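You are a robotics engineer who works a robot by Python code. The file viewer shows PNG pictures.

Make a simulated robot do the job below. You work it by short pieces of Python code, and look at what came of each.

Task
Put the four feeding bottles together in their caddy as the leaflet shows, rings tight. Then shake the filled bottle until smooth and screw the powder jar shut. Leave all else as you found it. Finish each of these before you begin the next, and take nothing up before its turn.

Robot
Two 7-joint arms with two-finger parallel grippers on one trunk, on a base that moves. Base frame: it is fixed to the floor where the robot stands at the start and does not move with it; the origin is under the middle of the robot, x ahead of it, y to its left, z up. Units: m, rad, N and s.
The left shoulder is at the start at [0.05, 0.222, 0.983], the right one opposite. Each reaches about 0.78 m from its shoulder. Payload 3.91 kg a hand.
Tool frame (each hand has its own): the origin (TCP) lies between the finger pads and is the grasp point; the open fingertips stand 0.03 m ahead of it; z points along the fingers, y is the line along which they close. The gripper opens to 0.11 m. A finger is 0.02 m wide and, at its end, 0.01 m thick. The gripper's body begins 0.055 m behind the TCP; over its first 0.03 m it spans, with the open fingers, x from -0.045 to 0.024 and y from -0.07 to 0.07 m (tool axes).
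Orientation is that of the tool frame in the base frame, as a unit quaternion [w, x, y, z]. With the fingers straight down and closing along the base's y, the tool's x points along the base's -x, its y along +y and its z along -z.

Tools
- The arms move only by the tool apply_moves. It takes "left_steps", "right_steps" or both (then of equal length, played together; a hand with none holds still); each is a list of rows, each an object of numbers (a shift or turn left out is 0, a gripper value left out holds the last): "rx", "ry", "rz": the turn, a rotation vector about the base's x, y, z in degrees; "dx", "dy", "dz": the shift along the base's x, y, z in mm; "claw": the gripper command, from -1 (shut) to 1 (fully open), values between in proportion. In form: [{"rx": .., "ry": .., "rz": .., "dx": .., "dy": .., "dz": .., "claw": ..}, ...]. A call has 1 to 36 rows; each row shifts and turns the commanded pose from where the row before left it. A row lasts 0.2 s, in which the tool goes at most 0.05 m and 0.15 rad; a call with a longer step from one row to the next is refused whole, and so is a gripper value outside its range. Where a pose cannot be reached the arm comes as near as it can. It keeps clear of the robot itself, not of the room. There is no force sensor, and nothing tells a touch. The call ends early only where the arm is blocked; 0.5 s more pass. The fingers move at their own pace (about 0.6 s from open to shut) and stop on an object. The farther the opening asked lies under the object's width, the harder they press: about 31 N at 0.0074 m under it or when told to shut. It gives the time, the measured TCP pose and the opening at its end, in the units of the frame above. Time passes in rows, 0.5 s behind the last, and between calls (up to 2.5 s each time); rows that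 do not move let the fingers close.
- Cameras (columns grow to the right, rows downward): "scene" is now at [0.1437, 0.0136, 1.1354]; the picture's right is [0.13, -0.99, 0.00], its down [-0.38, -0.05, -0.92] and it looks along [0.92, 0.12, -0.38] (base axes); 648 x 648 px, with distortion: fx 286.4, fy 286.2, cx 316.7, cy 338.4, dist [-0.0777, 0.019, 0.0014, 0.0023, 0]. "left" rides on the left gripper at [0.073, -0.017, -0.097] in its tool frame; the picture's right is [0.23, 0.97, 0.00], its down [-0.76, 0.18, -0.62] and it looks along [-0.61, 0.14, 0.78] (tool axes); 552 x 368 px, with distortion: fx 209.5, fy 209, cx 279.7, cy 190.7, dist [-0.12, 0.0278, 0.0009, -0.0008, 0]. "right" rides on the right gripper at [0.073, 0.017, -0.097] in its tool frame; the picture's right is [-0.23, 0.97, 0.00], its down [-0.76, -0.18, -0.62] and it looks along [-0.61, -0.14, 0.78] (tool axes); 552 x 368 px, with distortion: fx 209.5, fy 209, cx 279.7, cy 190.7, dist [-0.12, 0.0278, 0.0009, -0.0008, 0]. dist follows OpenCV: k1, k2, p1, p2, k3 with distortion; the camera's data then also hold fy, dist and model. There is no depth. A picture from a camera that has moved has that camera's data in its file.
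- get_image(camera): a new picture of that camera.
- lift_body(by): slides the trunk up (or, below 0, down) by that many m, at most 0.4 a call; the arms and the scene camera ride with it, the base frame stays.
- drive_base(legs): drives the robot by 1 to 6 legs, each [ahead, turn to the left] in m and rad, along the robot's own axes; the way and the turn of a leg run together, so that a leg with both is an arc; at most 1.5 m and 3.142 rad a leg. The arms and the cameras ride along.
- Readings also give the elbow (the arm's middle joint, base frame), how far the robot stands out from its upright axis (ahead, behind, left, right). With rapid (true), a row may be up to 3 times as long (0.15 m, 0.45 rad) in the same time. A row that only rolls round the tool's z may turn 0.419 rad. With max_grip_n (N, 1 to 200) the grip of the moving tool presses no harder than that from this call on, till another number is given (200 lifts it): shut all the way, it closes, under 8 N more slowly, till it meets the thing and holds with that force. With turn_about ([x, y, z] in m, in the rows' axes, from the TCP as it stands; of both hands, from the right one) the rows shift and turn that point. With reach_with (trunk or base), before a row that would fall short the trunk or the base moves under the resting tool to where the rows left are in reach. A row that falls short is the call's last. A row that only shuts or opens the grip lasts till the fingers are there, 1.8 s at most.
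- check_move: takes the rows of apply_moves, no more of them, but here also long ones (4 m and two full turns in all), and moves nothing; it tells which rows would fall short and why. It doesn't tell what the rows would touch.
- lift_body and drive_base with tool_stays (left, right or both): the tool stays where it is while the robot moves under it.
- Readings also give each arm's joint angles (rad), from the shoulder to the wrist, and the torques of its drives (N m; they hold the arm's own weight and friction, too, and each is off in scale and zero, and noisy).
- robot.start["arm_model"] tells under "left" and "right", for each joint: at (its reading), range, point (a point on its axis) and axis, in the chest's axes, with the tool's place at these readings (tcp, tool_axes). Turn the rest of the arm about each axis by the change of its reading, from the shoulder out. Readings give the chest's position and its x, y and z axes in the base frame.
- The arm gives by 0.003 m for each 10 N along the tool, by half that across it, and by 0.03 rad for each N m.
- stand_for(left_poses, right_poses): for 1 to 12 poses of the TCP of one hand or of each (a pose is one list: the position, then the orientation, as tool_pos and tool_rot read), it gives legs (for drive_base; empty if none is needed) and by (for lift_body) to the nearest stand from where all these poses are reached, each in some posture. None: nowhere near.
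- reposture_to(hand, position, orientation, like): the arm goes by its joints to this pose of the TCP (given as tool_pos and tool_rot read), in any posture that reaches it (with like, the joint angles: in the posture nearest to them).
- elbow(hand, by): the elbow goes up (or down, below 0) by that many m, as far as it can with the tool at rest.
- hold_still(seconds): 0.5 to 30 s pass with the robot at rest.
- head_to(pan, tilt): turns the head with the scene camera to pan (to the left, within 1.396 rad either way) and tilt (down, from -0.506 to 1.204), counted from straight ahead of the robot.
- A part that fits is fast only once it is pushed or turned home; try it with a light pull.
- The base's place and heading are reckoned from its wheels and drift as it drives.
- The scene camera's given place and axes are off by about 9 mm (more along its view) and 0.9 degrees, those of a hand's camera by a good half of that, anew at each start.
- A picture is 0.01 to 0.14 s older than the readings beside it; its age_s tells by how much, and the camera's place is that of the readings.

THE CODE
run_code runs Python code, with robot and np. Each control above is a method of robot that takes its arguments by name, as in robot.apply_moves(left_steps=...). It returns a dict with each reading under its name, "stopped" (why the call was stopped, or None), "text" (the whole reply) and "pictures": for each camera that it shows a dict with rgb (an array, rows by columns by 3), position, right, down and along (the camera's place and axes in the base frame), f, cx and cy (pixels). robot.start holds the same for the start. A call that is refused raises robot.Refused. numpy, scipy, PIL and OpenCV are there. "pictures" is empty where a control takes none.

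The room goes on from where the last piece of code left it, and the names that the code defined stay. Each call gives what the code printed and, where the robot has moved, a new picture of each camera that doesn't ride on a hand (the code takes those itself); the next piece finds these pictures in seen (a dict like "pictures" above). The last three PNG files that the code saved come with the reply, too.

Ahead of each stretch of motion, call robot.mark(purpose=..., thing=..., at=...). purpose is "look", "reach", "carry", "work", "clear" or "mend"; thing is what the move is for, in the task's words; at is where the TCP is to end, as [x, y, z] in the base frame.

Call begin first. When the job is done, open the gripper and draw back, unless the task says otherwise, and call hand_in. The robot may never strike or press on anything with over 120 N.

Request:
begin()

```text
The code runs in /workdir/runs/start0.
t: 0.0
left_tool_pos: [0.3137, 0.3218, 1.0403]
left_tool_rot: [0.0, 0.0, 1.0, 0.0]
left_width: 0.1099
left_joint angles: [0.007, 2.204, 0.483, 1.892, 2.335, -1.747, 0.552]
left_joint torques: [6.16, 6.71, 4.16, -3.96, -0.04, -0.04, 0.02]
left_elbow: [0.0651, 0.4567, 1.1648]
right_tool_pos: [0.4022, 0.0231, 1.06]
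right_tool_rot: [0.001, 0.0, 1.0, 0.0]
right_width: 0.1098
right_joint angles: [2.033, 0.059, -1.278, 1.204, -1.216, 2.011, -1.848]
right_joint torques: [18.85, 1.71, 5.93, -2.13, -0.06, 0.15, 0.12]
right_elbow: [0.3133, -0.2201, 1.1202]
trunk travel left (down, up): [-0.225, 0.257]
robot x, y, heading: [-0.0025, -0.0021, 0.003]
stands out: [0.448, 0.293, 0.531, 0.293]
chest position: [0.0, 0.0009, 0.9832]
chest axes: [[1.0, 0.0, 0.0], [0.0, 1.0, 0.0], [0.0, 0.0, 1.0]]
head pan, tilt: [0.131, 0.391]
at 0 s; pictures: scene
```

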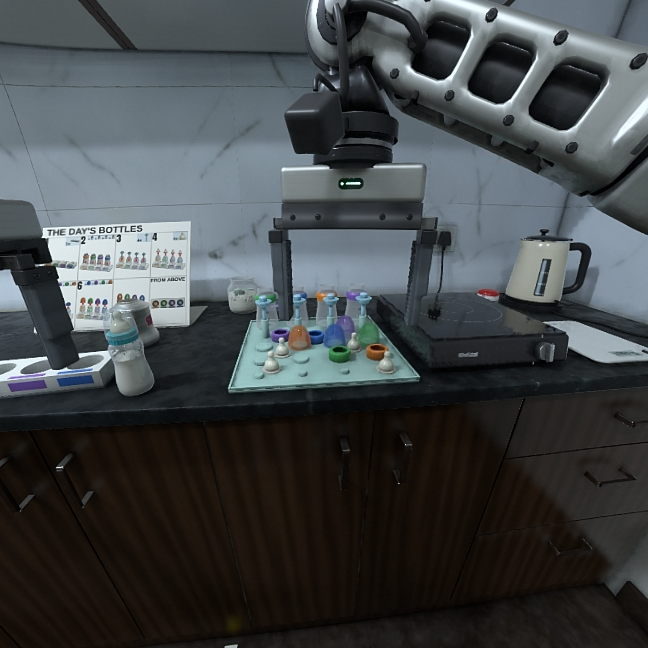

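```python
import numpy as np, cv2
from PIL import Image
print(robot.start.keys())
print(robot.start['arm_model'])
def save(p,name,scale=1,crop=None):
    im=Image.fromarray(p['rgb'])
    if crop: im=im.crop(crop)
    if scale!=1: im=im.resize((int(im.width*scale),int(im.height*scale)),Image.LANCZOS)
    im.save(name)
for c in ['scene','left','right']:
    r=robot.get_image(camera=c)
    p=r['pictures'][c]
    print({k:v for k,v in p.items() if k!='rgb'})
    globals()['p_'+c]=p
save(p_scene,'s.png',4,(0,200,240,420))
save(p_left,'l.png',2)
save(p_right,'r.png',2)
```

```text
dict_keys(['stopped', 'text', 't', 'left_tool_pos', 'left_tool_rot', 'left_width', 'left_joint angles', 'left_joint torques', 'left_elbow', 'right_tool_pos', 'right_tool_rot', 'right_width', 'right_joint angles', 'right_joint torques', 'right_elbow', 'trunk travel left (down, up)', 'robot x, y, heading', 'stands out', 'chest position', 'chest axes', 'head pan, tilt', 'pictures', 'arm_model'])
{'left': {'at': [0.00768, 2.20348, 0.48398, 1.89141, 2.3356, -1.74742, 0.55135], 'range': [[-1.15192, 2.96706], [-0.40143, 2.56563], [-2.56563, 2.56563], [0.03491, 2.51327], [-2.86234, 2.86234], [-2.00713, 2.00713], [-3.00197, 3.00197]], 'point': [[0.05, 0.1578, 0.0], [0.05, 0.2222, 0.0], [0.0496, 0.2942, 0.0528], [0.0663, 0.4567, 0.1836], [0.1491, 0.4228, 0.2135], [0.3133, 0.3219, 0.248], [0.3133, 0.3219, 0.193]], 'axis': [[0.0, -1.0, 0.0], [1.0, 0.0, 0.0077], [0.0045, -0.8064, -0.5913], [0.4707, 0.5234, -0.7102], [-0.8387, 0.5153, -0.1761], [-0.5235, -0.852, 0.0], [-0.0004, 0.0002, 1.0]], 'slides': [False, False, False, False, False, False, False], 'tcp': [0.3134, 0.3219, 0.058], 'tool_axes': [[-1.0, -0.0005, -0.0004], [-0.0005, 1.0, -0.0002], [0.0004, -0.0002, -1.0]]}, 'right': {'at': [2.03313, 0.05952, -1.27758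, 1.20375, -1.21702, 2.00992, -1.84761], 'range': [[-1.15192, 2.96706], [-0.40143, 2.56563], [-2.56563, 2.56563], [0.03491, 2.51327], [-2.86234, 2.86234], [-2.00713, 2.00713], [-3.00197, 3.00197]], 'point': [[0.05, -0.1578, 0.0], [0.05, -0.2222, 0.0], [0.1298, -0.2275, 0.0398], [0.3143, -0.2208, 0.1382], [0.3544, -0.1485, 0.1837], [0.4029, 0.022, 0.2669], [0.4029, 0.0219, 0.2119]], 'axis': [[0.0, -1.0, 0.0], [0.4461, 0.0, -0.895], [0.8934, -0.0594, 0.4453], [-0.4424, -0.2886, 0.8491], [0.2478, 0.8706, 0.425], [-0.9618, 0.2737, -0.0001], [0.0, -0.0002, -1.0]], 'slides': [False, False, False, False, False, False, False], 'tcp': [0.4029, 0.0219, 0.0769], 'tool_axes': [[-1.0, 0.0005, 0.0], [0.0005, 1.0, -0.0002], [0.0, -0.0002, -1.0]]}}
{'position': array([0.1437, 0.0136, 1.1354]), 'right': array([ 0.1302, -0.9915,  0.    ]), 'down': array([-0.3775, -0.0496, -0.9247]), 'along': array([ 0.9168,  0.1204, -0.3807]), 'f': 286.4, 'cx': 316.7, 'cy': 338.4, 'fy': 286.2, 'dist': array([-0.0777,  0.019 ,  0.0014,  0.0023,  0.    ]), 'model': 'radial', 'age_s': 0.04}
{'position': array([0.2405, 0.3052, 1.1398]), 'right': array([-0.2272,  0.9738, -0.0016]), 'down': array([0.7609, 0.1785, 0.6239]), 'along': array([ 0.6078,  0.1405, -0.7815]), 'f': 209.5, 'cx': 279.7, 'cy': 190.7, 'fy': 209.0, 'dist': array([-0.12  ,  0.0278,  0.0009, -0.0008,  0.    ]), 'model': 'radial', 'age_s': 0.05}
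{'position': array([0.3301, 0.04  , 1.1592]), 'right': array([ 2.282e-01,  9.736e-01, -3.000e-04]), 'down': array([ 0.7613, -0.1782,  0.6233]), 'along': array([ 0.6068, -0.1424, -0.7819]), 'f': 209.5, 'cx': 279.7, 'cy': 190.7, 'fy': 209.0, 'dist': array([-0.12  ,  0.0278,  0.0009, -0.0008,  0.    ]), 'model': 'radial', 'age_s': 0.035}
at 0 s; pictures: s.png, l.png, r.png
```

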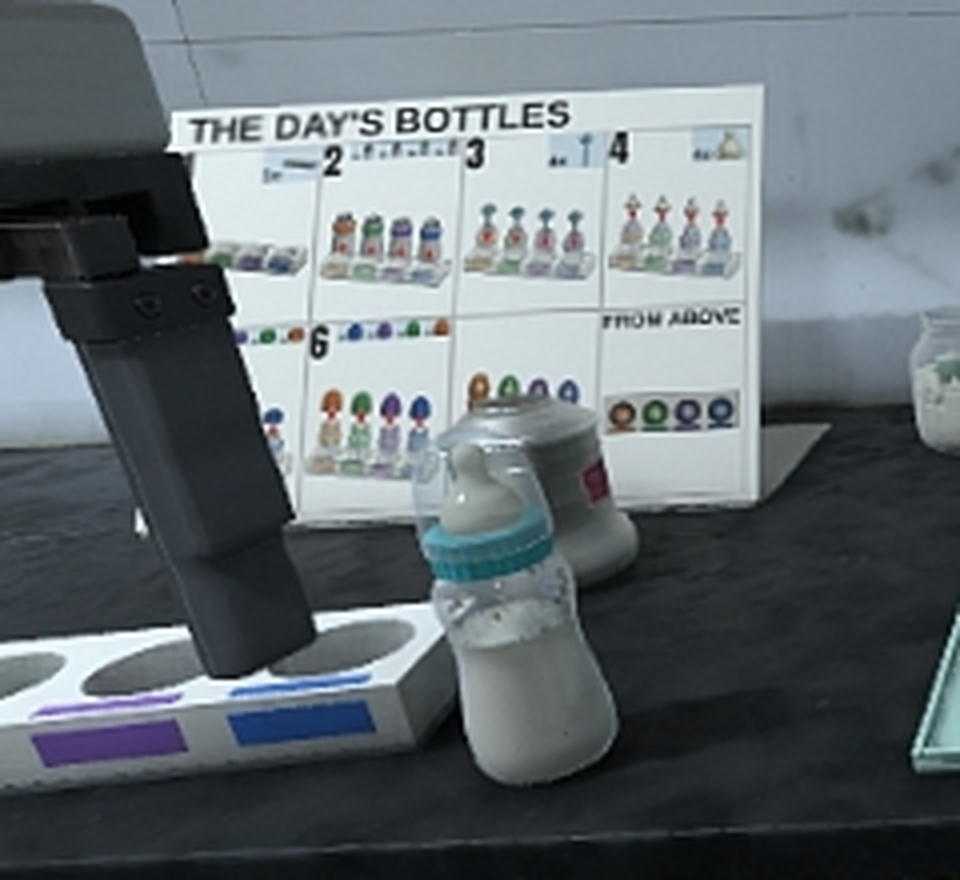

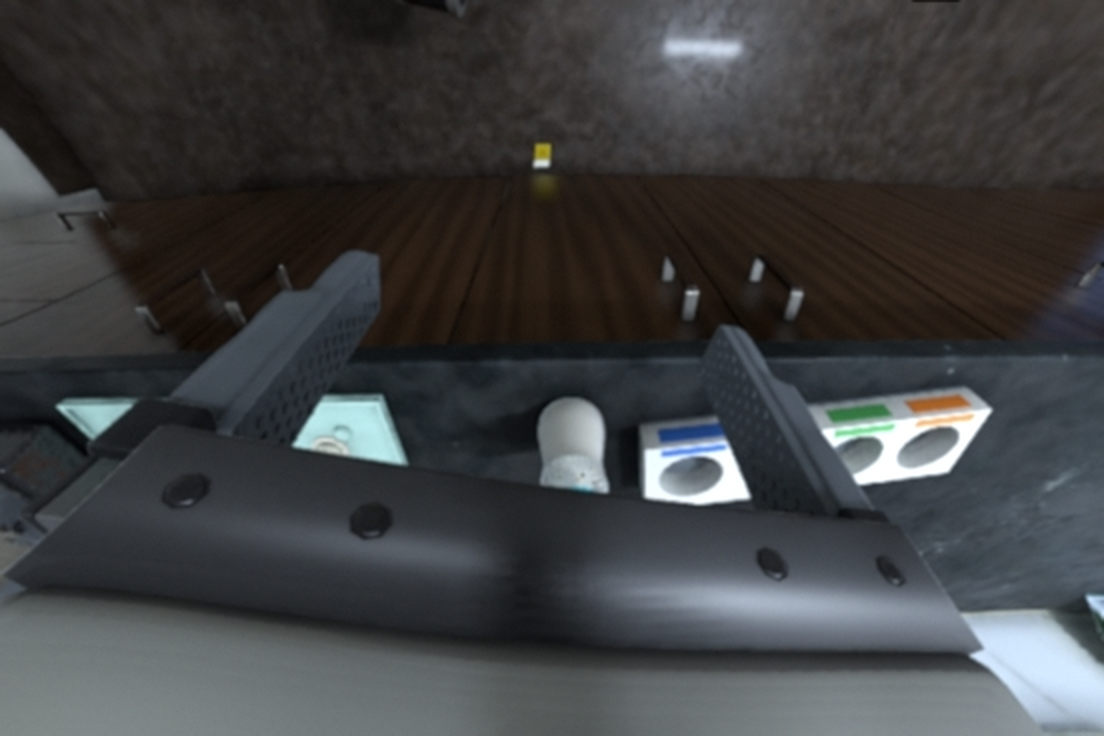

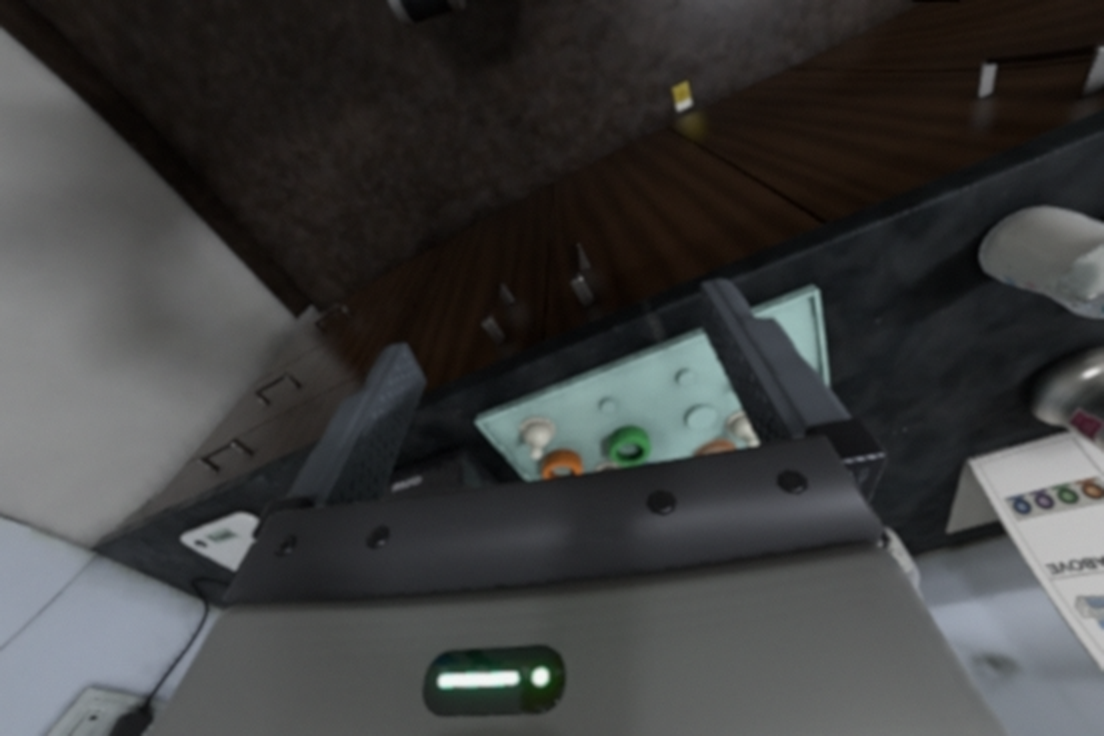

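```python
save(p_scene,'s.png',5,(215,265,435,405))
save(p_scene,'s2.png',4,(400,210,648,400))
save(p_scene,'s3.png',7,(40,215,200,340))
```

```text
at 0 s; pictures: s.png, s2.png, s3.png
```

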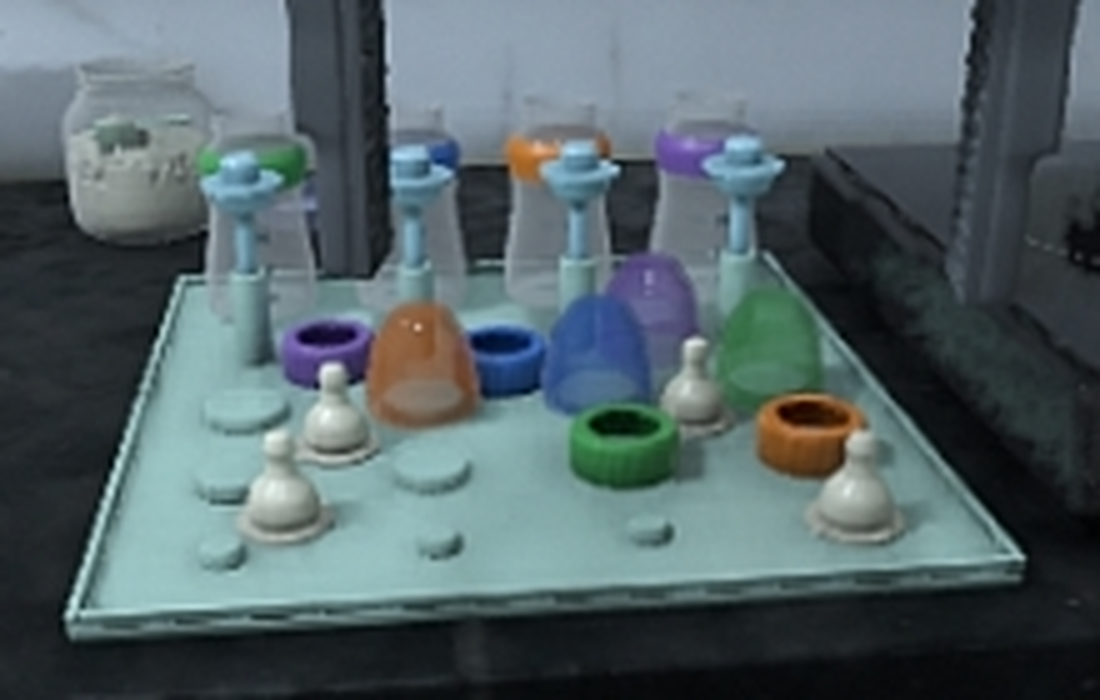

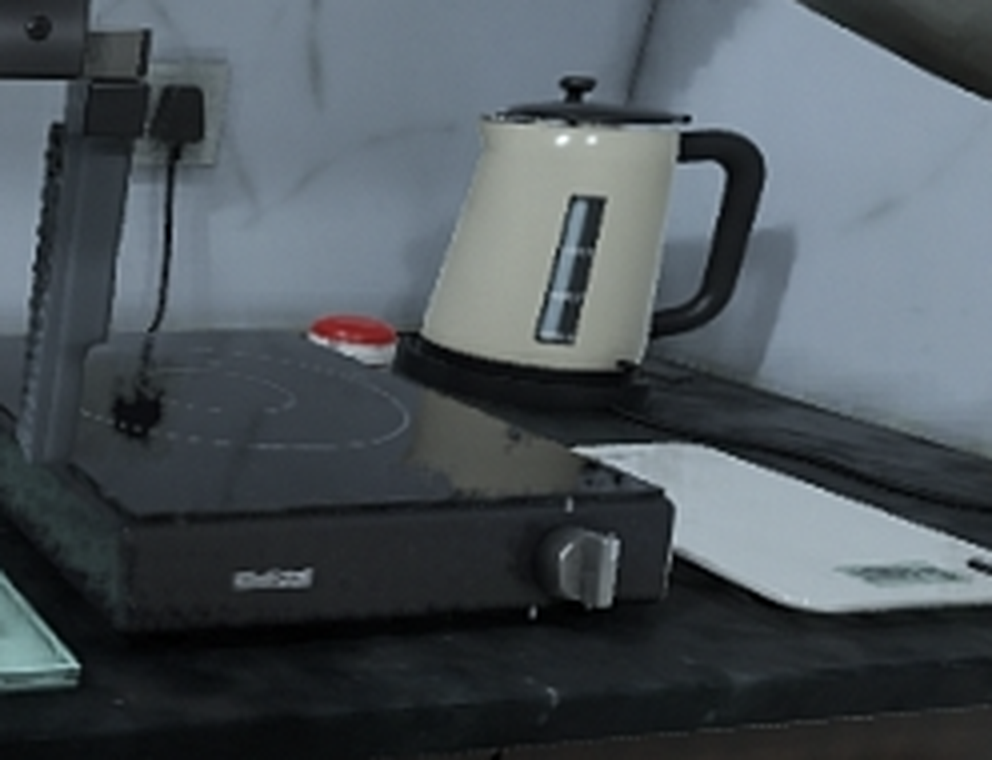

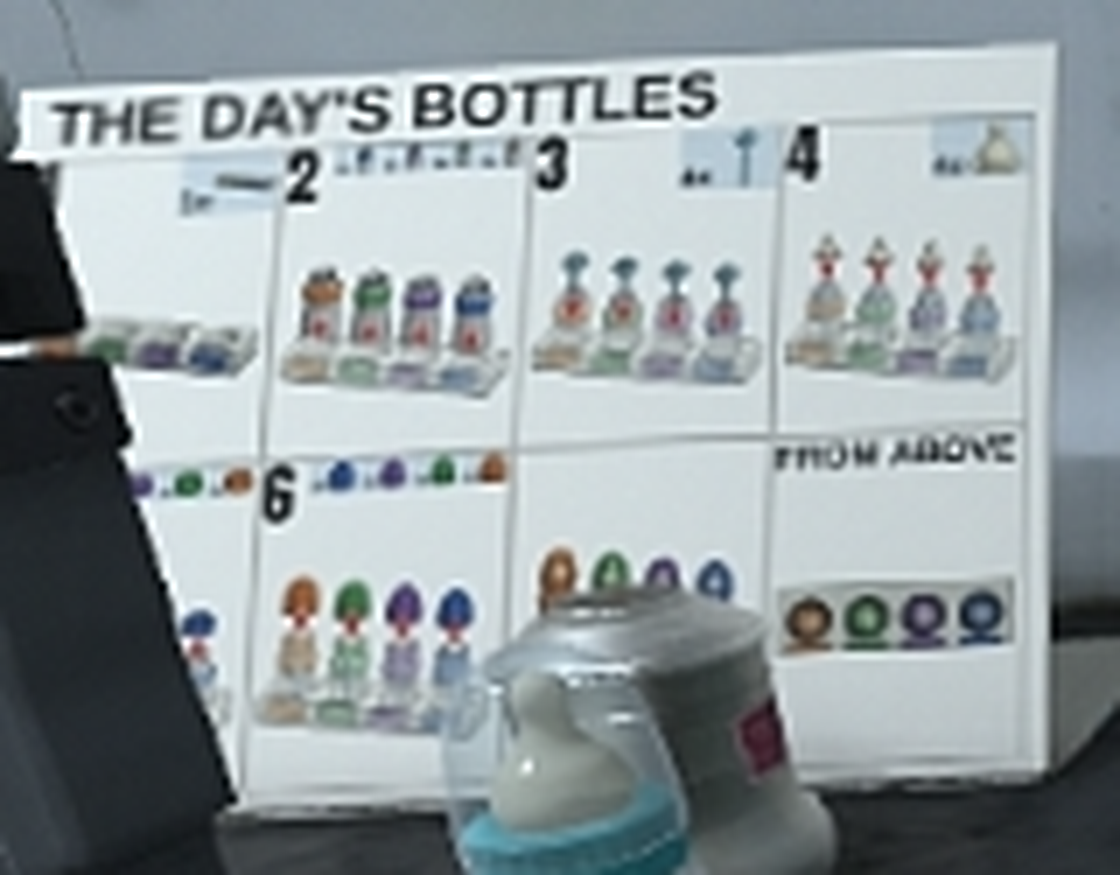

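```python
from scipy.spatial.transform import Rotation as Rot
def K_of(p): return np.array([[p['f'],0,p['cx']],[0,p['fy'],p['cy']],[0,0,1.]])
def Rc(p): return np.stack([p['right'],p['down'],p['along']],1)
def ray(p,u,v):
    pts=np.array([[[u,v]]],dtype=np.float64)
    n=cv2.undistortPointsIter(pts,K_of(p),np.array(p['dist'],float),None,None,(cv2.TERM_CRITERIA_COUNT|cv2.TERM_CRITERIA_EPS,100,1e-9))[0,0]
    d=Rc(p)@np.array([n[0],n[1],1.]); return np.array(p['position'],float),d/np.linalg.norm(d)
def proj(p,X):
    X=np.atleast_2d(np.array(X,float)); Xc=(X-p['position'])@Rc(p)
    uv,_=cv2.projectPoints(Xc,np.zeros(3),np.zeros(3),K_of(p),np.array(p['dist'],float))
    return uv[:,0,:]
def onz(p,u,v,z):
    o,d=ray(p,u,v); return o+d*(z-o[2])/d[2]
def tri(obs):
    A=np.zeros((3,3));b=np.zeros(3);rs=[]
    for p,u,v in obs:
        o,d=ray(p,u,v);M=np.eye(3)-np.outer(d,d);A+=M;b+=M@o;rs.append((o,M))
    X=np.linalg.solve(A,b)
    return X,[round(float(np.linalg.norm(M@(X-o))),4) for o,M in rs]
np.set_printoptions(precision=4,suppress=True)
# tray front corners
print(tri([(p_scene,215+70/5,265+622/5),(p_left,384/2,396/2),(p_right,818/2,287/2)]))
print(tri([(p_scene,215+1023/5,265+562/5),(p_left,57/2,404/2),(p_right,476/2,415/2)]))
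# caddy front right top corner
print(tri([(p_scene,398/4,200+683/4),(p_left,645/2,446/2)]))
```

```text
(array([0.5062, 0.2059, 0.877 ]), [0.011, 0.0095, 0.0033])
(array([ 0.5634, -0.0938,  0.8933]), [0.0098, 0.0036, 0.0068])
(array([0.4877, 0.4314, 0.9051]), [0.0108, 0.0108])
at 0 s; pictures: none, as the robot has not moved
```

```python
robot.mark(purpose="look",thing="caddy and leaflet",at=[0.3137,0.3218,1.0403])
r=robot.head_to(pan=0.75,tilt=0.5)
print(r['text'])
pA=robot.get_image(camera='scene')['pictures']['scene']
print({k:v for k,v in pA.items() if k!='rgb'})
save(pA,'s.png',2)
```

```text
t: 1.4
left_tool_pos: [0.3137, 0.3218, 1.0403]
left_tool_rot: [0.0, 0.0, 1.0, 0.0]
left_width: 0.1099
left_joint angles: [0.007, 2.204, 0.483, 1.892, 2.335, -1.747, 0.552]
left_joint torques: [6.18, 6.68, 4.13, -4.12, -0.04, -0.09, 0.0]
left_elbow: [0.0651, 0.4567, 1.1648]
right_tool_pos: [0.4022, 0.0231, 1.06]
right_tool_rot: [0.001, 0.0, 1.0, 0.0]
right_width: 0.1098
right_joint angles: [2.033, 0.059, -1.278, 1.204, -1.216, 2.011, -1.848]
right_joint torques: [18.73, 1.6, 6.0, -2.14, -0.03, 0.15, 0.1]
right_elbow: [0.3133, -0.2201, 1.1202]
trunk travel left (down, up): [-0.225, 0.257]
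robot x, y, heading: [-0.0025, -0.0021, 0.003]
stands out: [0.448, 0.293, 0.531, 0.293]
chest position: [0.0, 0.0009, 0.9832]
chest axes: [[1.0, 0.0, 0.0], [0.0, 1.0, 0.0], [0.0, 0.0, 1.0]]
head pan, tilt: [0.749, 0.499]
{'position': array([0.1149, 0.0696, 1.1242]), 'right': array([ 0.6808, -0.7325,  0.    ]), 'down': array([-0.3505, -0.3257, -0.8781]), 'along': array([ 0.6432,  0.5978, -0.4785]), 'f': 286.4, 'cx': 316.7, 'cy': 338.4, 'fy': 286.2, 'dist': array([-0.0777,  0.019 ,  0.0014,  0.0023,  0.    ]), 'model': 'radial', 'age_s': 0.02}
at 1 s; pictures: scene, s.png
```

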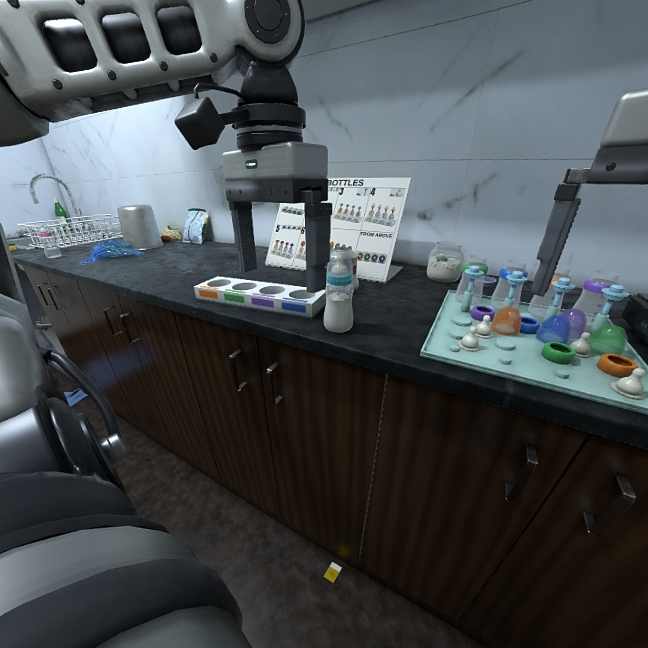

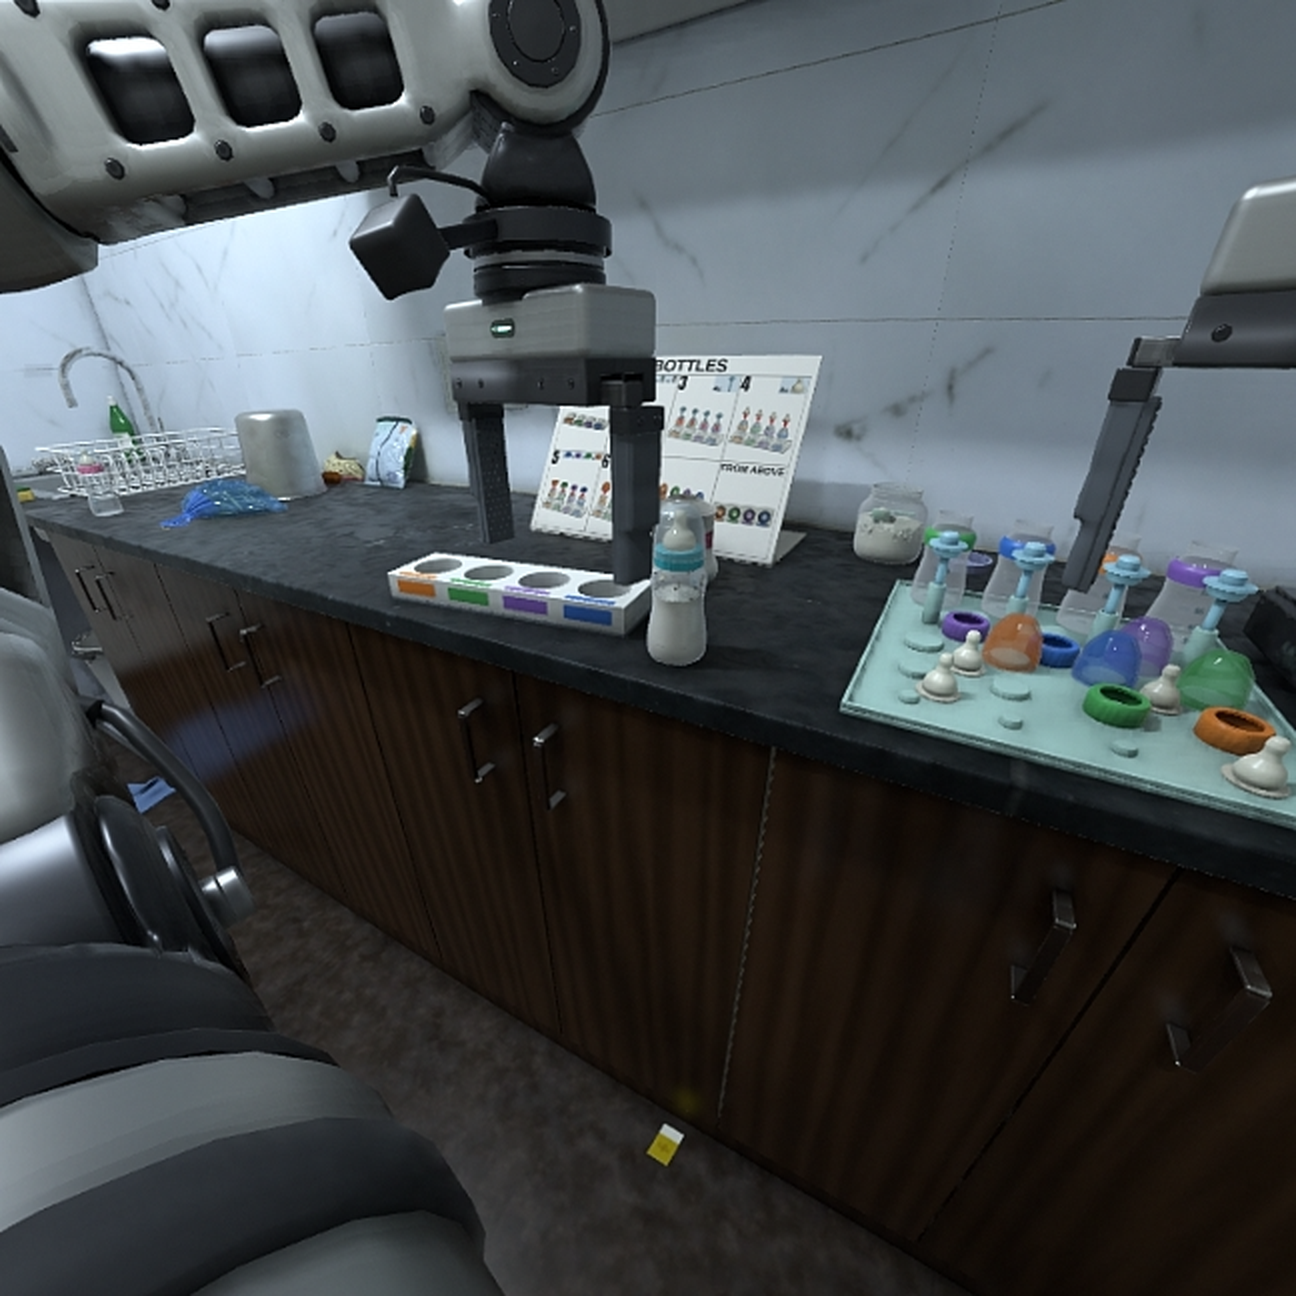

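```python
save(pA,'s.png',5,(410,225,648,415))
save(pA,'s2.png',5,(185,170,420,340))
def s2(u,v): return u/2,v/2
print(tri([(p_scene,215+70/5,265+622/5),(pA,841/2,707/2)]))
for nm,uv in dict(trayFL=(841,712),trayBL=(897,584),caddyFLb=(390,597),caddyFRb=(624,633),jar=(888,560),filled=(677,655),leafL=(530,531),leafR=(773,565),edge1=(400,625),edge2=(1100,826)).items():
    print(nm,onz(pA,*s2(*uv),0.87))
```

```text
(array([0.5565, 0.2276, 0.8574]), [0.0012, 0.0012])
trayFL [0.5301 0.2176 0.87  ]
trayBL [0.8918 0.3054 0.87  ]
caddyFLb [0.4012 0.7607 0.87  ]
caddyFRb [0.5221 0.462  0.87  ]
jar [0.9937 0.3572 0.87  ]
filled [0.5195 0.3863 0.87  ]
leafL [0.7278 0.8898 0.87  ]
leafR [0.846  0.4707 0.87  ]
edge1 [0.3665 0.6651 0.87  ]
edge2 [0.5145 0.0291 0.87  ]
at 1 s; pictures: s.png, s2.png
```

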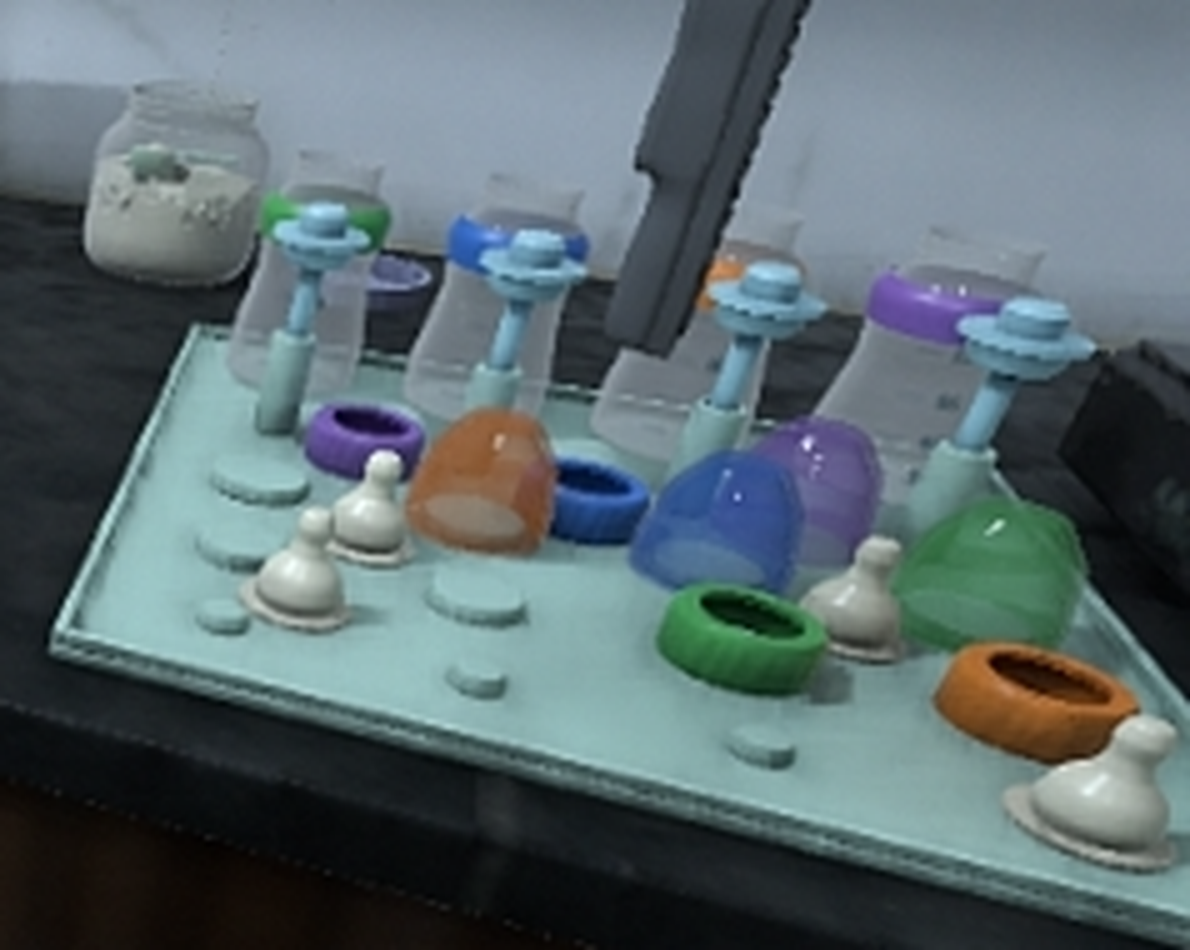

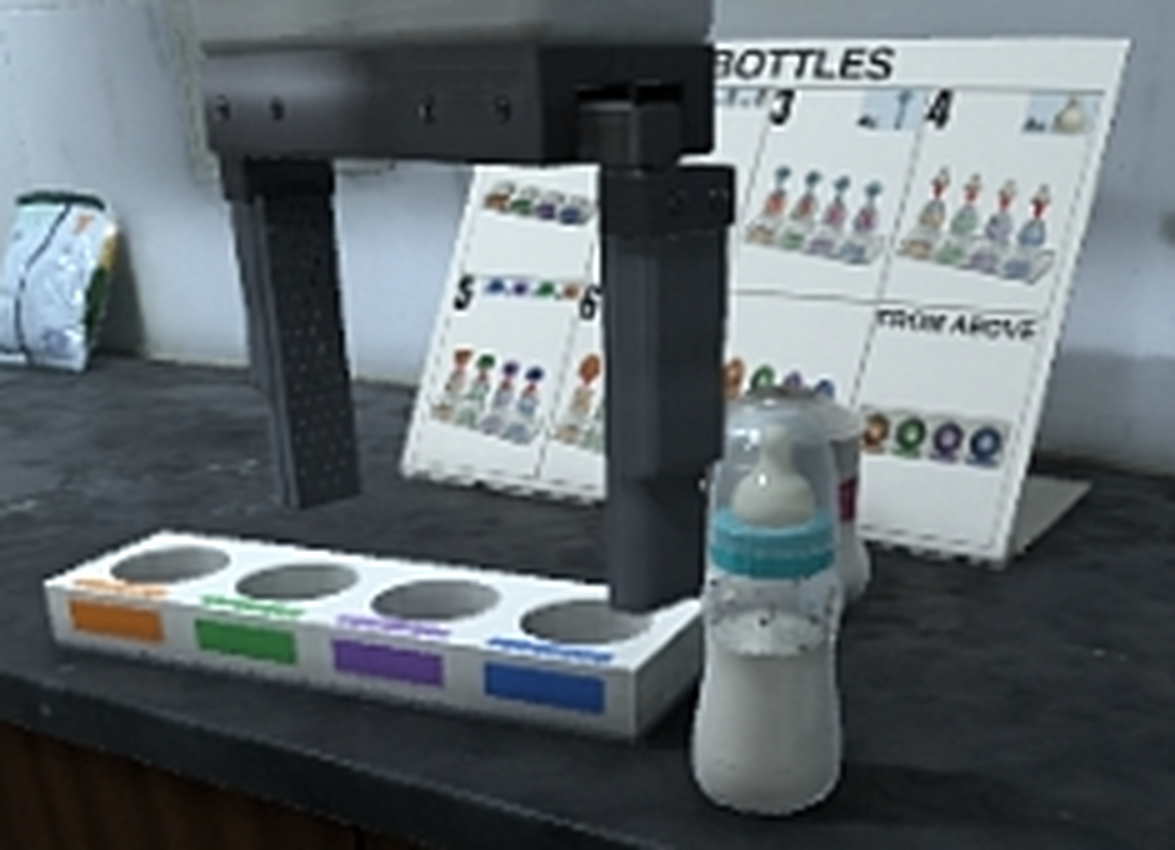

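```python
import os
print(os.getcwd(), os.cpu_count())
sift=cv2.SIFT_create(contrastThreshold=0.01)
def feats(p,up=2):
    g=cv2.cvtColor(p['rgb'],cv2.COLOR_RGB2GRAY); g=cv2.resize(g,None,fx=up,fy=up,interpolation=cv2.INTER_CUBIC)
    k,d=sift.detectAndCompute(g,None)
    return (np.array([x.pt for x in k])+0.5)/up-0.5,d
def match(p,q,ratio=0.75):
    k1,d1=feats(p);k2,d2=feats(q)
    m=cv2.BFMatcher().knnMatch(d1,d2,k=2)
    g=[a for a,b in m if a.distance<ratio*b.distance]
    return k1[[a.queryIdx for a in g]],k2[[a.trainIdx for a in g]]
a,b=match(p_scene,pA)
for x,y in zip(a,b):
    X,res=tri([(p_scene,*x),(pA,*y)])
    if max(res)<0.006: print(x.round(),X,res)
```

```text
.] [0.9427 0.5243 1.0509] [0.0027, 0.0027]
[182. 234.] [0.9609 0.5247 1.1119] [0.0027, 0.0027]
[182. 258.] [0.935  0.5175 1.0451] [0.0025, 0.0025]
[183. 305.] [0.8748 0.5021 0.9199] [0.0029, 0.0029]
[184. 247.] [0.9408 0.5114 1.0748] [0.0027, 0.0027]
[184. 268.] [0.9199 0.5067 1.0165] [0.0029, 0.0029]
[185. 272.] [0.9134 0.5033 1.0079] [0.0022, 0.0022]
[185. 233.] [0.965  0.5169 1.114 ] [0.0029, 0.0029]
[186. 322.] [0.8489 0.4847 0.8764] [0.0026, 0.0026]
[186. 322.] [0.8344 0.4725 0.8789] [0.0012, 0.0012]
[187. 231.] [0.9695 0.5122 1.1184] [0.0025, 0.0025]
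[188. 323.] [0.8553 0.4835 0.8701] [0.0031, 0.0031]
[188. 323.] [0.8553 0.4835 0.8701] [0.0031, 0.0031]
[192. 303.] [0.8934 0.4828 0.9172] [0.0015, 0.0015]
[192. 325.] [0.8206 0.4483 0.88  ] [0.0038, 0.0038]
[193. 307.] [0.8827 0.4736 0.9091] [0.0016, 0.0016]
[194. 285.] [0.9482 0.502  0.9629] [0.003, 0.003]
[195. 354.] [0.6808 0.3639 0.862 ] [0.0025, 0.0025]
[195. 298.] [0.8332 0.4325 0.9511] [0.0015, 0.0015]
[198. 133.] [1.1102 0.5133 1.407 ] [0.0018, 0.0018]
[200. 296.] [1.0134 0.524  0.9091] [0.0004, 0.0004]
[202. 153.] [1.1364 0.5222 1.357 ] [0.0023, 0.0023]
[204. 307.] [1.0122 0.5162 0.8715] [0.0034, 0.0034]
[204. 307.] [1.0122 0.5162 0.8715] [0.0034, 0.0034]
[205. 252.] [1.0121 0.4824 1.0525] [0.0012, 0.0012]
[206. 375.] [0.6044 0.299  0.8545] [0.0022, 0.0022]
[207. 255.] [1.1024 0.529  1.0363] [0.0032, 0.0032]
[209. 322.] [0.901  0.4419 0.8596] [0.0029, 0.0029]
[210. 202.] [ 0.0733 -0.0217  1.1305] [0.0001, 0.0001]
[210. 431.] [0.3845 0.1696 0.9096] [0.0027, 0.0027]
[211. 315.] [1.0166 0.4962 0.8455] [0.0035, 0.0035]
[212. 252.] [1.1277 0.5198 1.0418] [0.0029, 0.0029]
[212. 254.] [1.1315 0.5225 1.0346] [0.003, 0.003]
[214. 272.] [1.0589 0.4855 0.9846] [0.0027, 0.0027]
[215. 316.] [0.9413 0.4404 0.867 ] [0.0026, 0.0026]
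[215.  57.] [ 0.1067 -0.0027  1.1175] [0.0003, 0.0003]
[218. 339.] [0.7758 0.3514 0.861 ] [0.0024, 0.0024]
[219. 155.] [1.1153 0.4543 1.3448] [0.0022, 0.0022]
[220. 257.] [1.1255 0.4895 1.0249] [0.0029, 0.0029]
[222. 253.] [1.1295 0.484  1.0394] [0.0026, 0.0026]
[223. 313.] [0.9796 0.4306 0.8624] [0.0027, 0.0027]
[224. 145.] [1.1265 0.4401 1.3734] [0.002, 0.002]
[225. 259.] [1.1546 0.486  1.0144] [0.0023, 0.0023]
[225. 300.] [1.0277 0.4407 0.8951] [0.0021, 0.0021]
[226. 282.] [1.0054 0.4226 0.9597] [0.0019, 0.0019]
[226. 303.] [1.0205 0.4374 0.8866] [0.002, 0.002]
[226. 291.] [0.9457 0.3977 0.9493] [0.0059, 0.0059]
[226.  56.] [-0.0384 -0.06    1.046 ] [0.0027, 0.0027]
[229. 391.] [0.5516 0.2249 0.8583] [0.002, 0.002]
[231. 239.] [1.1455 0.4527 1.0841] [0.0023, 0.0023]
[231. 295.] [1.0075 0.4109 0.9181] [0.0027, 0.0027]
[231. 300.] [1.005  0.4096 0.9018] [0.0028, 0.0028]
[231. 268.] [1.132  0.4546 0.9868] [0.0027, 0.0027]
[232. 387.] [0.5536 0.2206 0.8653] [0.0022, 0.0022]
[232. 431.] [0.5389 0.2255 0.7785] [0.0026, 0.0026]
[232. 278.] [1.0426 0.4153 0.9655] [0.0027, 0.0027]
[233. 389.] [0.5516 0.2179 0.863 ] [0.0018, 0.0018]
[234. 243.] [1.1352 0.437  1.0724] [0.0024, 0.0024]
[234. 237.] [1.1536 0.4425 1.0928] [0.0031, 0.0031]
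[236. 294.] [0.9995 0.3887 0.9221] [0.0025, 0.0025]
[239. 238.] [1.144  0.4186 1.0896] [0.0024, 0.0024]
[240. 358.] [0.6927 0.26   0.8488] [0.0012, 0.0012]
[240. 241.] [1.1172 0.4059 1.0784] [0.0019, 0.0019]
[242. 134.] [1.1097 0.3703 1.3964] [0.0019, 0.0019]
[242. 297.] [0.9904 0.3646 0.9148] [0.0022, 0.0022]
[244. 403.] [0.3727 0.1181 0.9628] [0.0024, 0.0024]
[244. 298.] [0.9889 0.3582 0.9136] [0.0028, 0.0028]
[245. 294.] [1.0135 0.3631 0.9207] [0.0031, 0.0031]
[248. 229.] [1.1465 0.3883 1.1185] [0.0043, 0.0043]
[251. 233.] [1.1571 0.3811 1.1053] [0.0021, 0.0021]
[254. 317.] [0.3356 0.0854 1.0646] [0.0051, 0.0051]
[254. 232.] [1.1506 0.3666 1.109 ] [0.0025, 0.0025]
[256. 365.] [0.5925 0.1864 0.8887] [0.0003, 0.0003]
[257. 232.] [1.1634 0.36   1.1074] [0.002, 0.002]
[258. 237.] [1.1528 0.3517 1.0903] [0.0017, 0.0017]
[259. 358.] [0.6482 0.1995 0.8783] [0.0013, 0.0013]
[260. 221.] [1.1561 0.3456 1.1429] [0.002, 0.002]
[260. 221.] [1.1561 0.3456 1.1429] [0.002, 0.002]
[260. 361.] [0.6187 0.1864 0.886 ] [0.0012, 0.0012]
[261. 351.] [0.6594 0.1978 0.8882] [0.0012, 0.0012]
[261. 366.] [0.6928 0.2128 0.8381] [0.0039, 0.0039]
[262. 361.] [0.6443 0.1922 0.8735] [0.0017, 0.0017]
[263. 364.] [0.6246 0.1847 0.8772] [0.0019, 0.0019]
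[263. 364.] [0.6246 0.1847 0.8772] [0.0019, 0.0019]
[265. 300.] [0.788  0.2239 0.963 ] [0.0018, 0.0018]
[267. 336.] [0.7943 0.2264 0.8686] [0.0026, 0.0026]
[268. 341.] [0.7552 0.2127 0.8695] [0.002, 0.002]
[269. 358.] [0.6301 0.1733 0.8879] [0.0019, 0.0019]
[269. 363.] [0.6293 0.1727 0.8781] [0.002, 0.002]
[270. 295.] [0.8399 0.2268 0.9617] [0.002, 0.002]
[271. 332.] [0.8004 0.2188 0.8759] [0.0027, 0.0027]
[272. 203.] [0.5672 0.1319 1.1592] [0.0019, 0.0019]
[274. 219.] [0.4344 0.0942 1.1396] [0.0007, 0.0007]
[277. 369.] [0.6453 0.1617 0.8577] [0.0017, 0.0017]
[277. 369.] [0.6453 0.1617 0.8577] [0.0017, 0.0017]
[279. 633.] [ 0.6071  0.2148 -0.1879] [0.0046, 0.0046]
[279. 343.] [0.7023 0.1701 0.8884] [0.0012, 0.0012]
[280. 348.] [0.6949 0.1677 0.8822] [0.0021, 0.0021]
[284. 345.] [0.6993 0.1597 0.8875] [0.0019, 0.0019]
[285. 172.] [0.4086 0.0756 1.1767] [0.0005, 0.0005]
[288. 335.] [0.757  0.1638 0.8894] [0.0027, 0.0027]
[289. 239.] [0.5609 0.1081 1.1145] [0.0008, 0.0008]
[293. 221.] [ 0.0671 -0.0027  1.1306] [0.0045, 0.0045]
[301. 376.] [0.6271 0.108  0.8553] [0.0021, 0.0021]
[302. 369.] [0.6213 0.1058 0.8741] [0.0017, 0.0017]
[302. 369.] [0.6213 0.1058 0.8741] [0.0017, 0.0017]
[303. 628.] [0.2854 0.047  0.7346] [0.0049, 0.0049]
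[303. 293.] [0.8687 0.1458 0.9617] [0.0012, 0.0012]
[305. 344.] [0.756  0.1224 0.8674] [0.002, 0.002]
[307. 360.] [0.677  0.1046 0.8645] [0.0019, 0.0019]
[308. 402.] [0.5538 0.0842 0.8461] [0.0019, 0.0019]
[310. 406.] [0.5481 0.0786 0.844 ] [0.0021, 0.0021]
[314. 402.] [0.5507 0.0725 0.8491] [0.0016, 0.0016]
[315. 337.] [0.771  0.1002 0.8812] [0.0018, 0.0018]
[318. 341.] [0.7342 0.0875 0.8844] [0.0009, 0.0009]
[319. 351.] [0.7557 0.0878 0.8494] [0.001, 0.001]
[321. 345.] [0.7443 0.0825 0.873 ] [0.0024, 0.0024]
[323. 335.] [0.7771 0.0823 0.8826] [0.0019, 0.0019]
[323. 332.] [0.8047 0.0847 0.8802] [0.0015, 0.0015]
[325. 624.] [ 0.592   0.0499 -0.0258] [0.0037, 0.0037]
[329. 346.] [0.7356 0.0642 0.8722] [0.0008, 0.0008]
[329. 399.] [0.5622 0.0473 0.8515] [0.0016, 0.0016]
[331. 401.] [0.5702 0.0438 0.8405] [0.0011, 0.0011]
[332. 359.] [0.7088 0.0544 0.8566] [0.0024, 0.0024]
[344. 366.] [0.654  0.0262 0.8671] [0.001, 0.001]
[346. 339.] [0.7749 0.027  0.8754] [0.0009, 0.0009]
[348. 362.] [0.7233 0.0202 0.8416] [0.0017, 0.0017]
[355. 337.] [0.7569 0.0069 0.8896] [0.0013, 0.0013]
[360. 319.] [ 0.8453 -0.005   0.9046] [0.0017, 0.0017]
[372. 131.] [0.0658 0.0163 1.1132] [0.0019, 0.0019]
[378. 364.] [ 0.6695 -0.0407  0.87  ] [0.0012, 0.0012]
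[380. 139.] [0.0775 0.0175 1.1167] [0.0028, 0.0028]
[395.  67.] [0.0983 0.019  1.1104] [0.0058, 0.0058]
[395. 141.] [0.0666 0.0216 1.1153] [0.0021, 0.0021]
[397. 479.] [ 0.6028 -0.0994  0.6282] [0.0007, 0.0007]
[400.  73.] [0.0909 0.0194 1.1109] [0.0031, 0.0031]
[404. 442.] [ 0.5936 -0.0972  0.7411] [0.0011, 0.0011]
[412. 442.] [ 0.5966 -0.1123  0.7398] [0.002, 0.002]
[430. 249.] [0.0506 0.0357 1.1416] [0.0013, 0.0013]
[447.  24.] [0.1026 0.0226 1.1132] [0.0014, 0.0014]
[453.  99.] [0.1047 0.0245 1.1179] [0.0042, 0.0042]
[476.  84.] [0.0946 0.0299 1.1133] [0.0036, 0.0036]
[500. 376.] [0.0947 0.0393 1.1583] [0.003, 0.003]
[504. 122.] [0.0977 0.0334 1.1177] [0.0047, 0.0047]
[513. 124.] [0.1059 0.0311 1.1201] [0.0048, 0.0048]
[535. 174.] [0.1029 0.0346 1.1276] [0.0017, 0.0017]
[549. 307.] [0.1146 0.0371 1.1463] [0.0044, 0.0044]
[552. 184.] [0.095  0.0416 1.1302] [0.0008, 0.0008]
[566. 255.] [0.0874 0.0504 1.1346] [0.0053, 0.0053]
[574. 141.] [0.1091 0.0355 1.1233] [0.0039, 0.0039]
[588. 323.] [0.1154 0.0378 1.1451] [0.0013, 0.0013]
[591. 289.] [0.0748 0.0658 1.1451] [0.0033, 0.0033]
[623.   9.] [0.0992 0.041  1.1189] [0.0052, 0.0052]
[637. 323.] [0.087  0.0652 1.1475] [0.0049, 0.0049]
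at 1 s; pictures: none, as the robot has not moved
```

```python
print(os.cpu_count())
ZC=0.855
e=[onz(p_scene,u,v,ZC) for u,v in [(0,418),(200,409),(400,396),(640,374)]]
print(np.array(e))
e2=[onz(pA,u,v,ZC) for u,v in [(100,277),(200,305),(400,366),(600,418)]]
print(np.array(e2))
save(p_scene,'s.png',2)
TH=0.21
def uvz(X): X=np.array(X);return np.array([X[0]*np.cos(TH)+X[1]*np.sin(TH),-X[0]*np.sin(TH)+X[1]*np.cos(TH),X[2]])
def onu(p,u,v,U):
    o,d=ray(p,u,v);n=np.array([np.cos(TH),np.sin(TH),0]);return o+d*(U-o@n)/(d@n)
for uv in [(150,51),(10,44),(290,52)]: print(uvz(onu(p_scene,*uv,1.21)))
for uv in [(305,22),(360,0)]: print(uvz(onu(pA,*uv,1.21)))
```

```text
2
[[ 0.4194  0.5678  0.855 ]
 [ 0.4951  0.2516  0.855 ]
 [ 0.5773 -0.0752  0.855 ]
 [ 0.7159 -0.5911  0.855 ]]
[[ 0.2882  1.2784  0.855 ]
 [ 0.4046  0.7461  0.855 ]
 [ 0.501   0.2378  0.855 ]
 [ 0.5733 -0.0278  0.855 ]]
[1.21   0.3901 1.6216]
[1.21   0.7688 1.6227]
[ 1.21   -0.0192  1.6249]
[1.21   0.741  1.6333]
[1.21   0.5435 1.6418]
at 1 s; pictures: s.png
```

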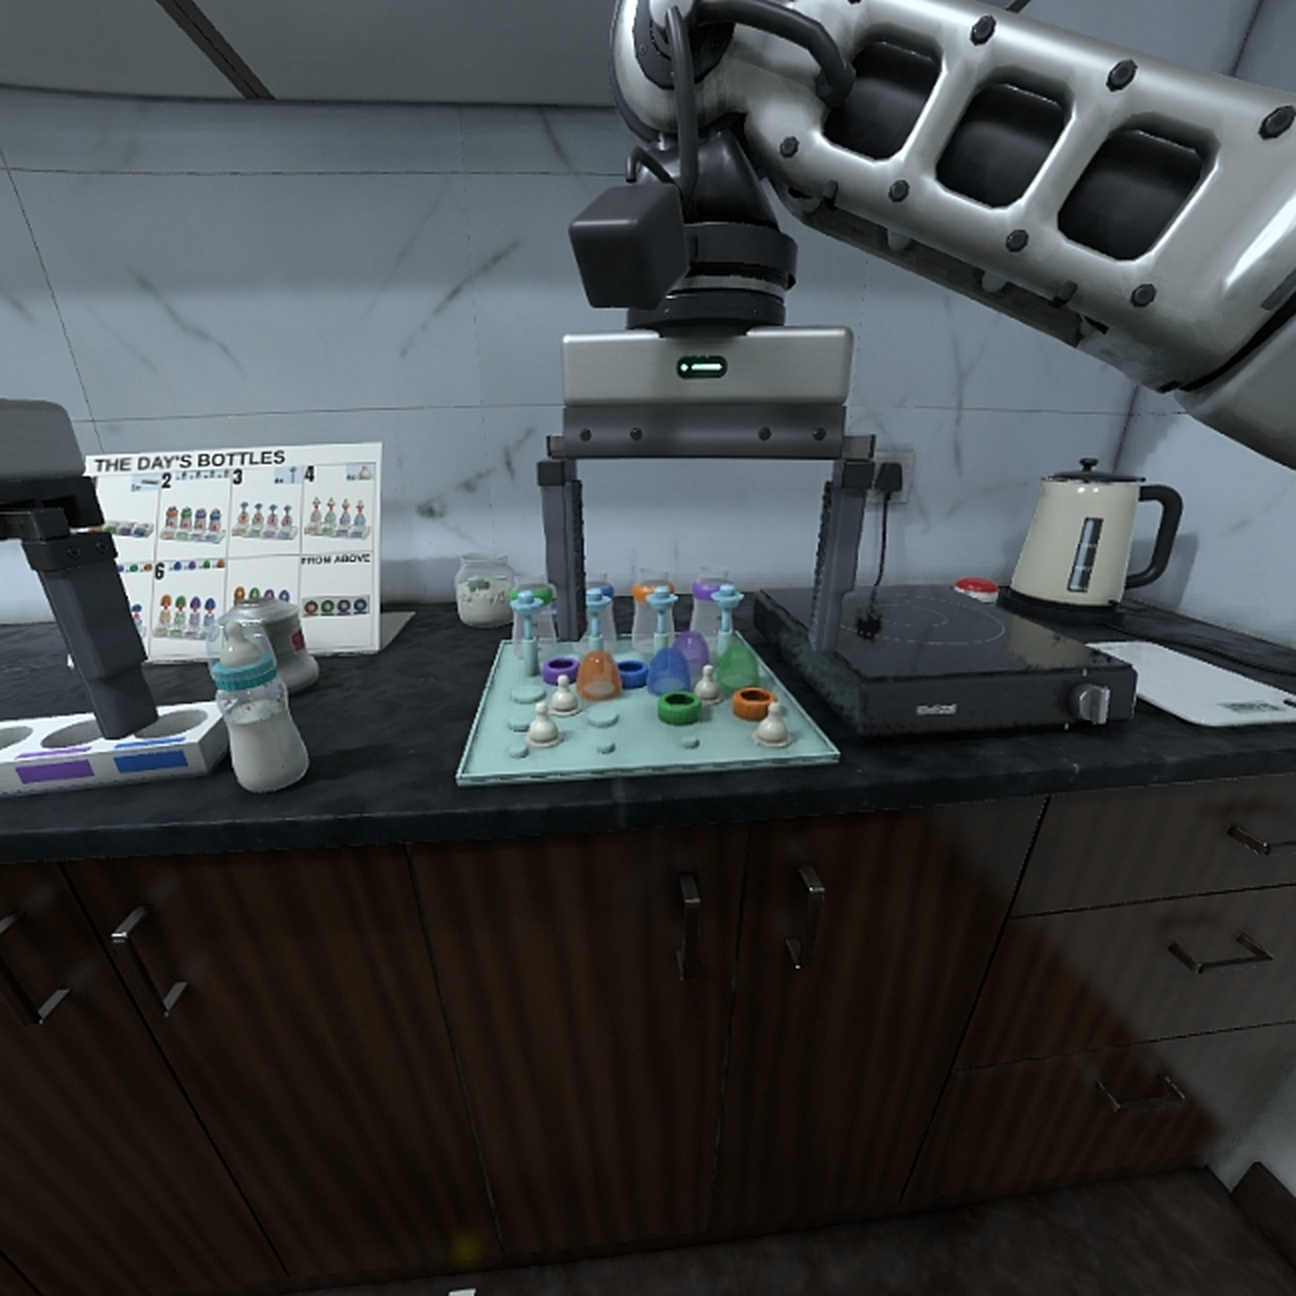

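```python
robot.mark(purpose="look",thing="tray with the bottle parts, and the caddy",at=[0.4022,0.0231,1.26])
r=robot.lift_body(by=0.20)
r=robot.head_to(pan=0.40,tilt=0.65)
print(r['text'])
pB=robot.get_image(camera='scene')['pictures']['scene']
pBl=robot.get_image(camera='left')['pictures']['left']
pBr=robot.get_image(camera='right')['pictures']['right']
rB=r
print({k:v for k,v in pB.items() if k!='rgb'})
save(pB,'s.png',2)
save(pBl,'l.png',2);save(pBr,'r.png',2)
```

```text
t: 5.7
left_tool_pos: [0.3126, 0.322, 1.2405]
left_tool_rot: [0.0, 0.0, 1.0, 0.0]
left_width: 0.1099
left_joint angles: [0.01, 2.208, 0.485, 1.887, 2.34, -1.751, 0.55]
left_joint torques: [6.2, 6.81, 4.04, -4.04, -0.04, -0.04, 0.02]
left_elbow: [0.0649, 0.4544, 1.3654]
right_tool_pos: [0.4036, 0.0225, 1.2588]
right_tool_rot: [0.001, 0.0, 1.0, 0.0]
right_width: 0.1098
right_joint angles: [2.035, 0.058, -1.274, 1.197, -1.218, 2.016, -1.85]
right_joint torques: [18.68, 1.78, 5.88, -2.15, -0.03, 0.16, 0.12]
right_elbow: [0.3117, -0.2188, 1.3198]
trunk travel left (down, up): [-0.425, 0.057]
robot x, y, heading: [-0.0025, -0.0021, 0.003]
stands out: [0.448, 0.293, 0.53, 0.293]
chest position: [0.0001, -0.0001, 1.1805]
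chest axes: [[1.0, 0.0, 0.0], [0.0, 1.0, 0.0], [0.0, 0.0, 1.0]]
head pan, tilt: [0.401, 0.648]
{'position': array([0.1294, 0.0379, 1.3073]), 'right': array([ 0.3906, -0.9205,  0.    ]), 'down': array([-0.5559, -0.2359, -0.7971]), 'along': array([ 0.7337,  0.3114, -0.6039]), 'f': 286.4, 'cx': 316.7, 'cy': 338.4, 'fy': 286.2, 'dist': array([-0.0777,  0.019 ,  0.0014,  0.0023,  0.    ]), 'model': 'radial', 'age_s': 0.024}
at 6 s; pictures: scene, s.png, l.png, r.png
```

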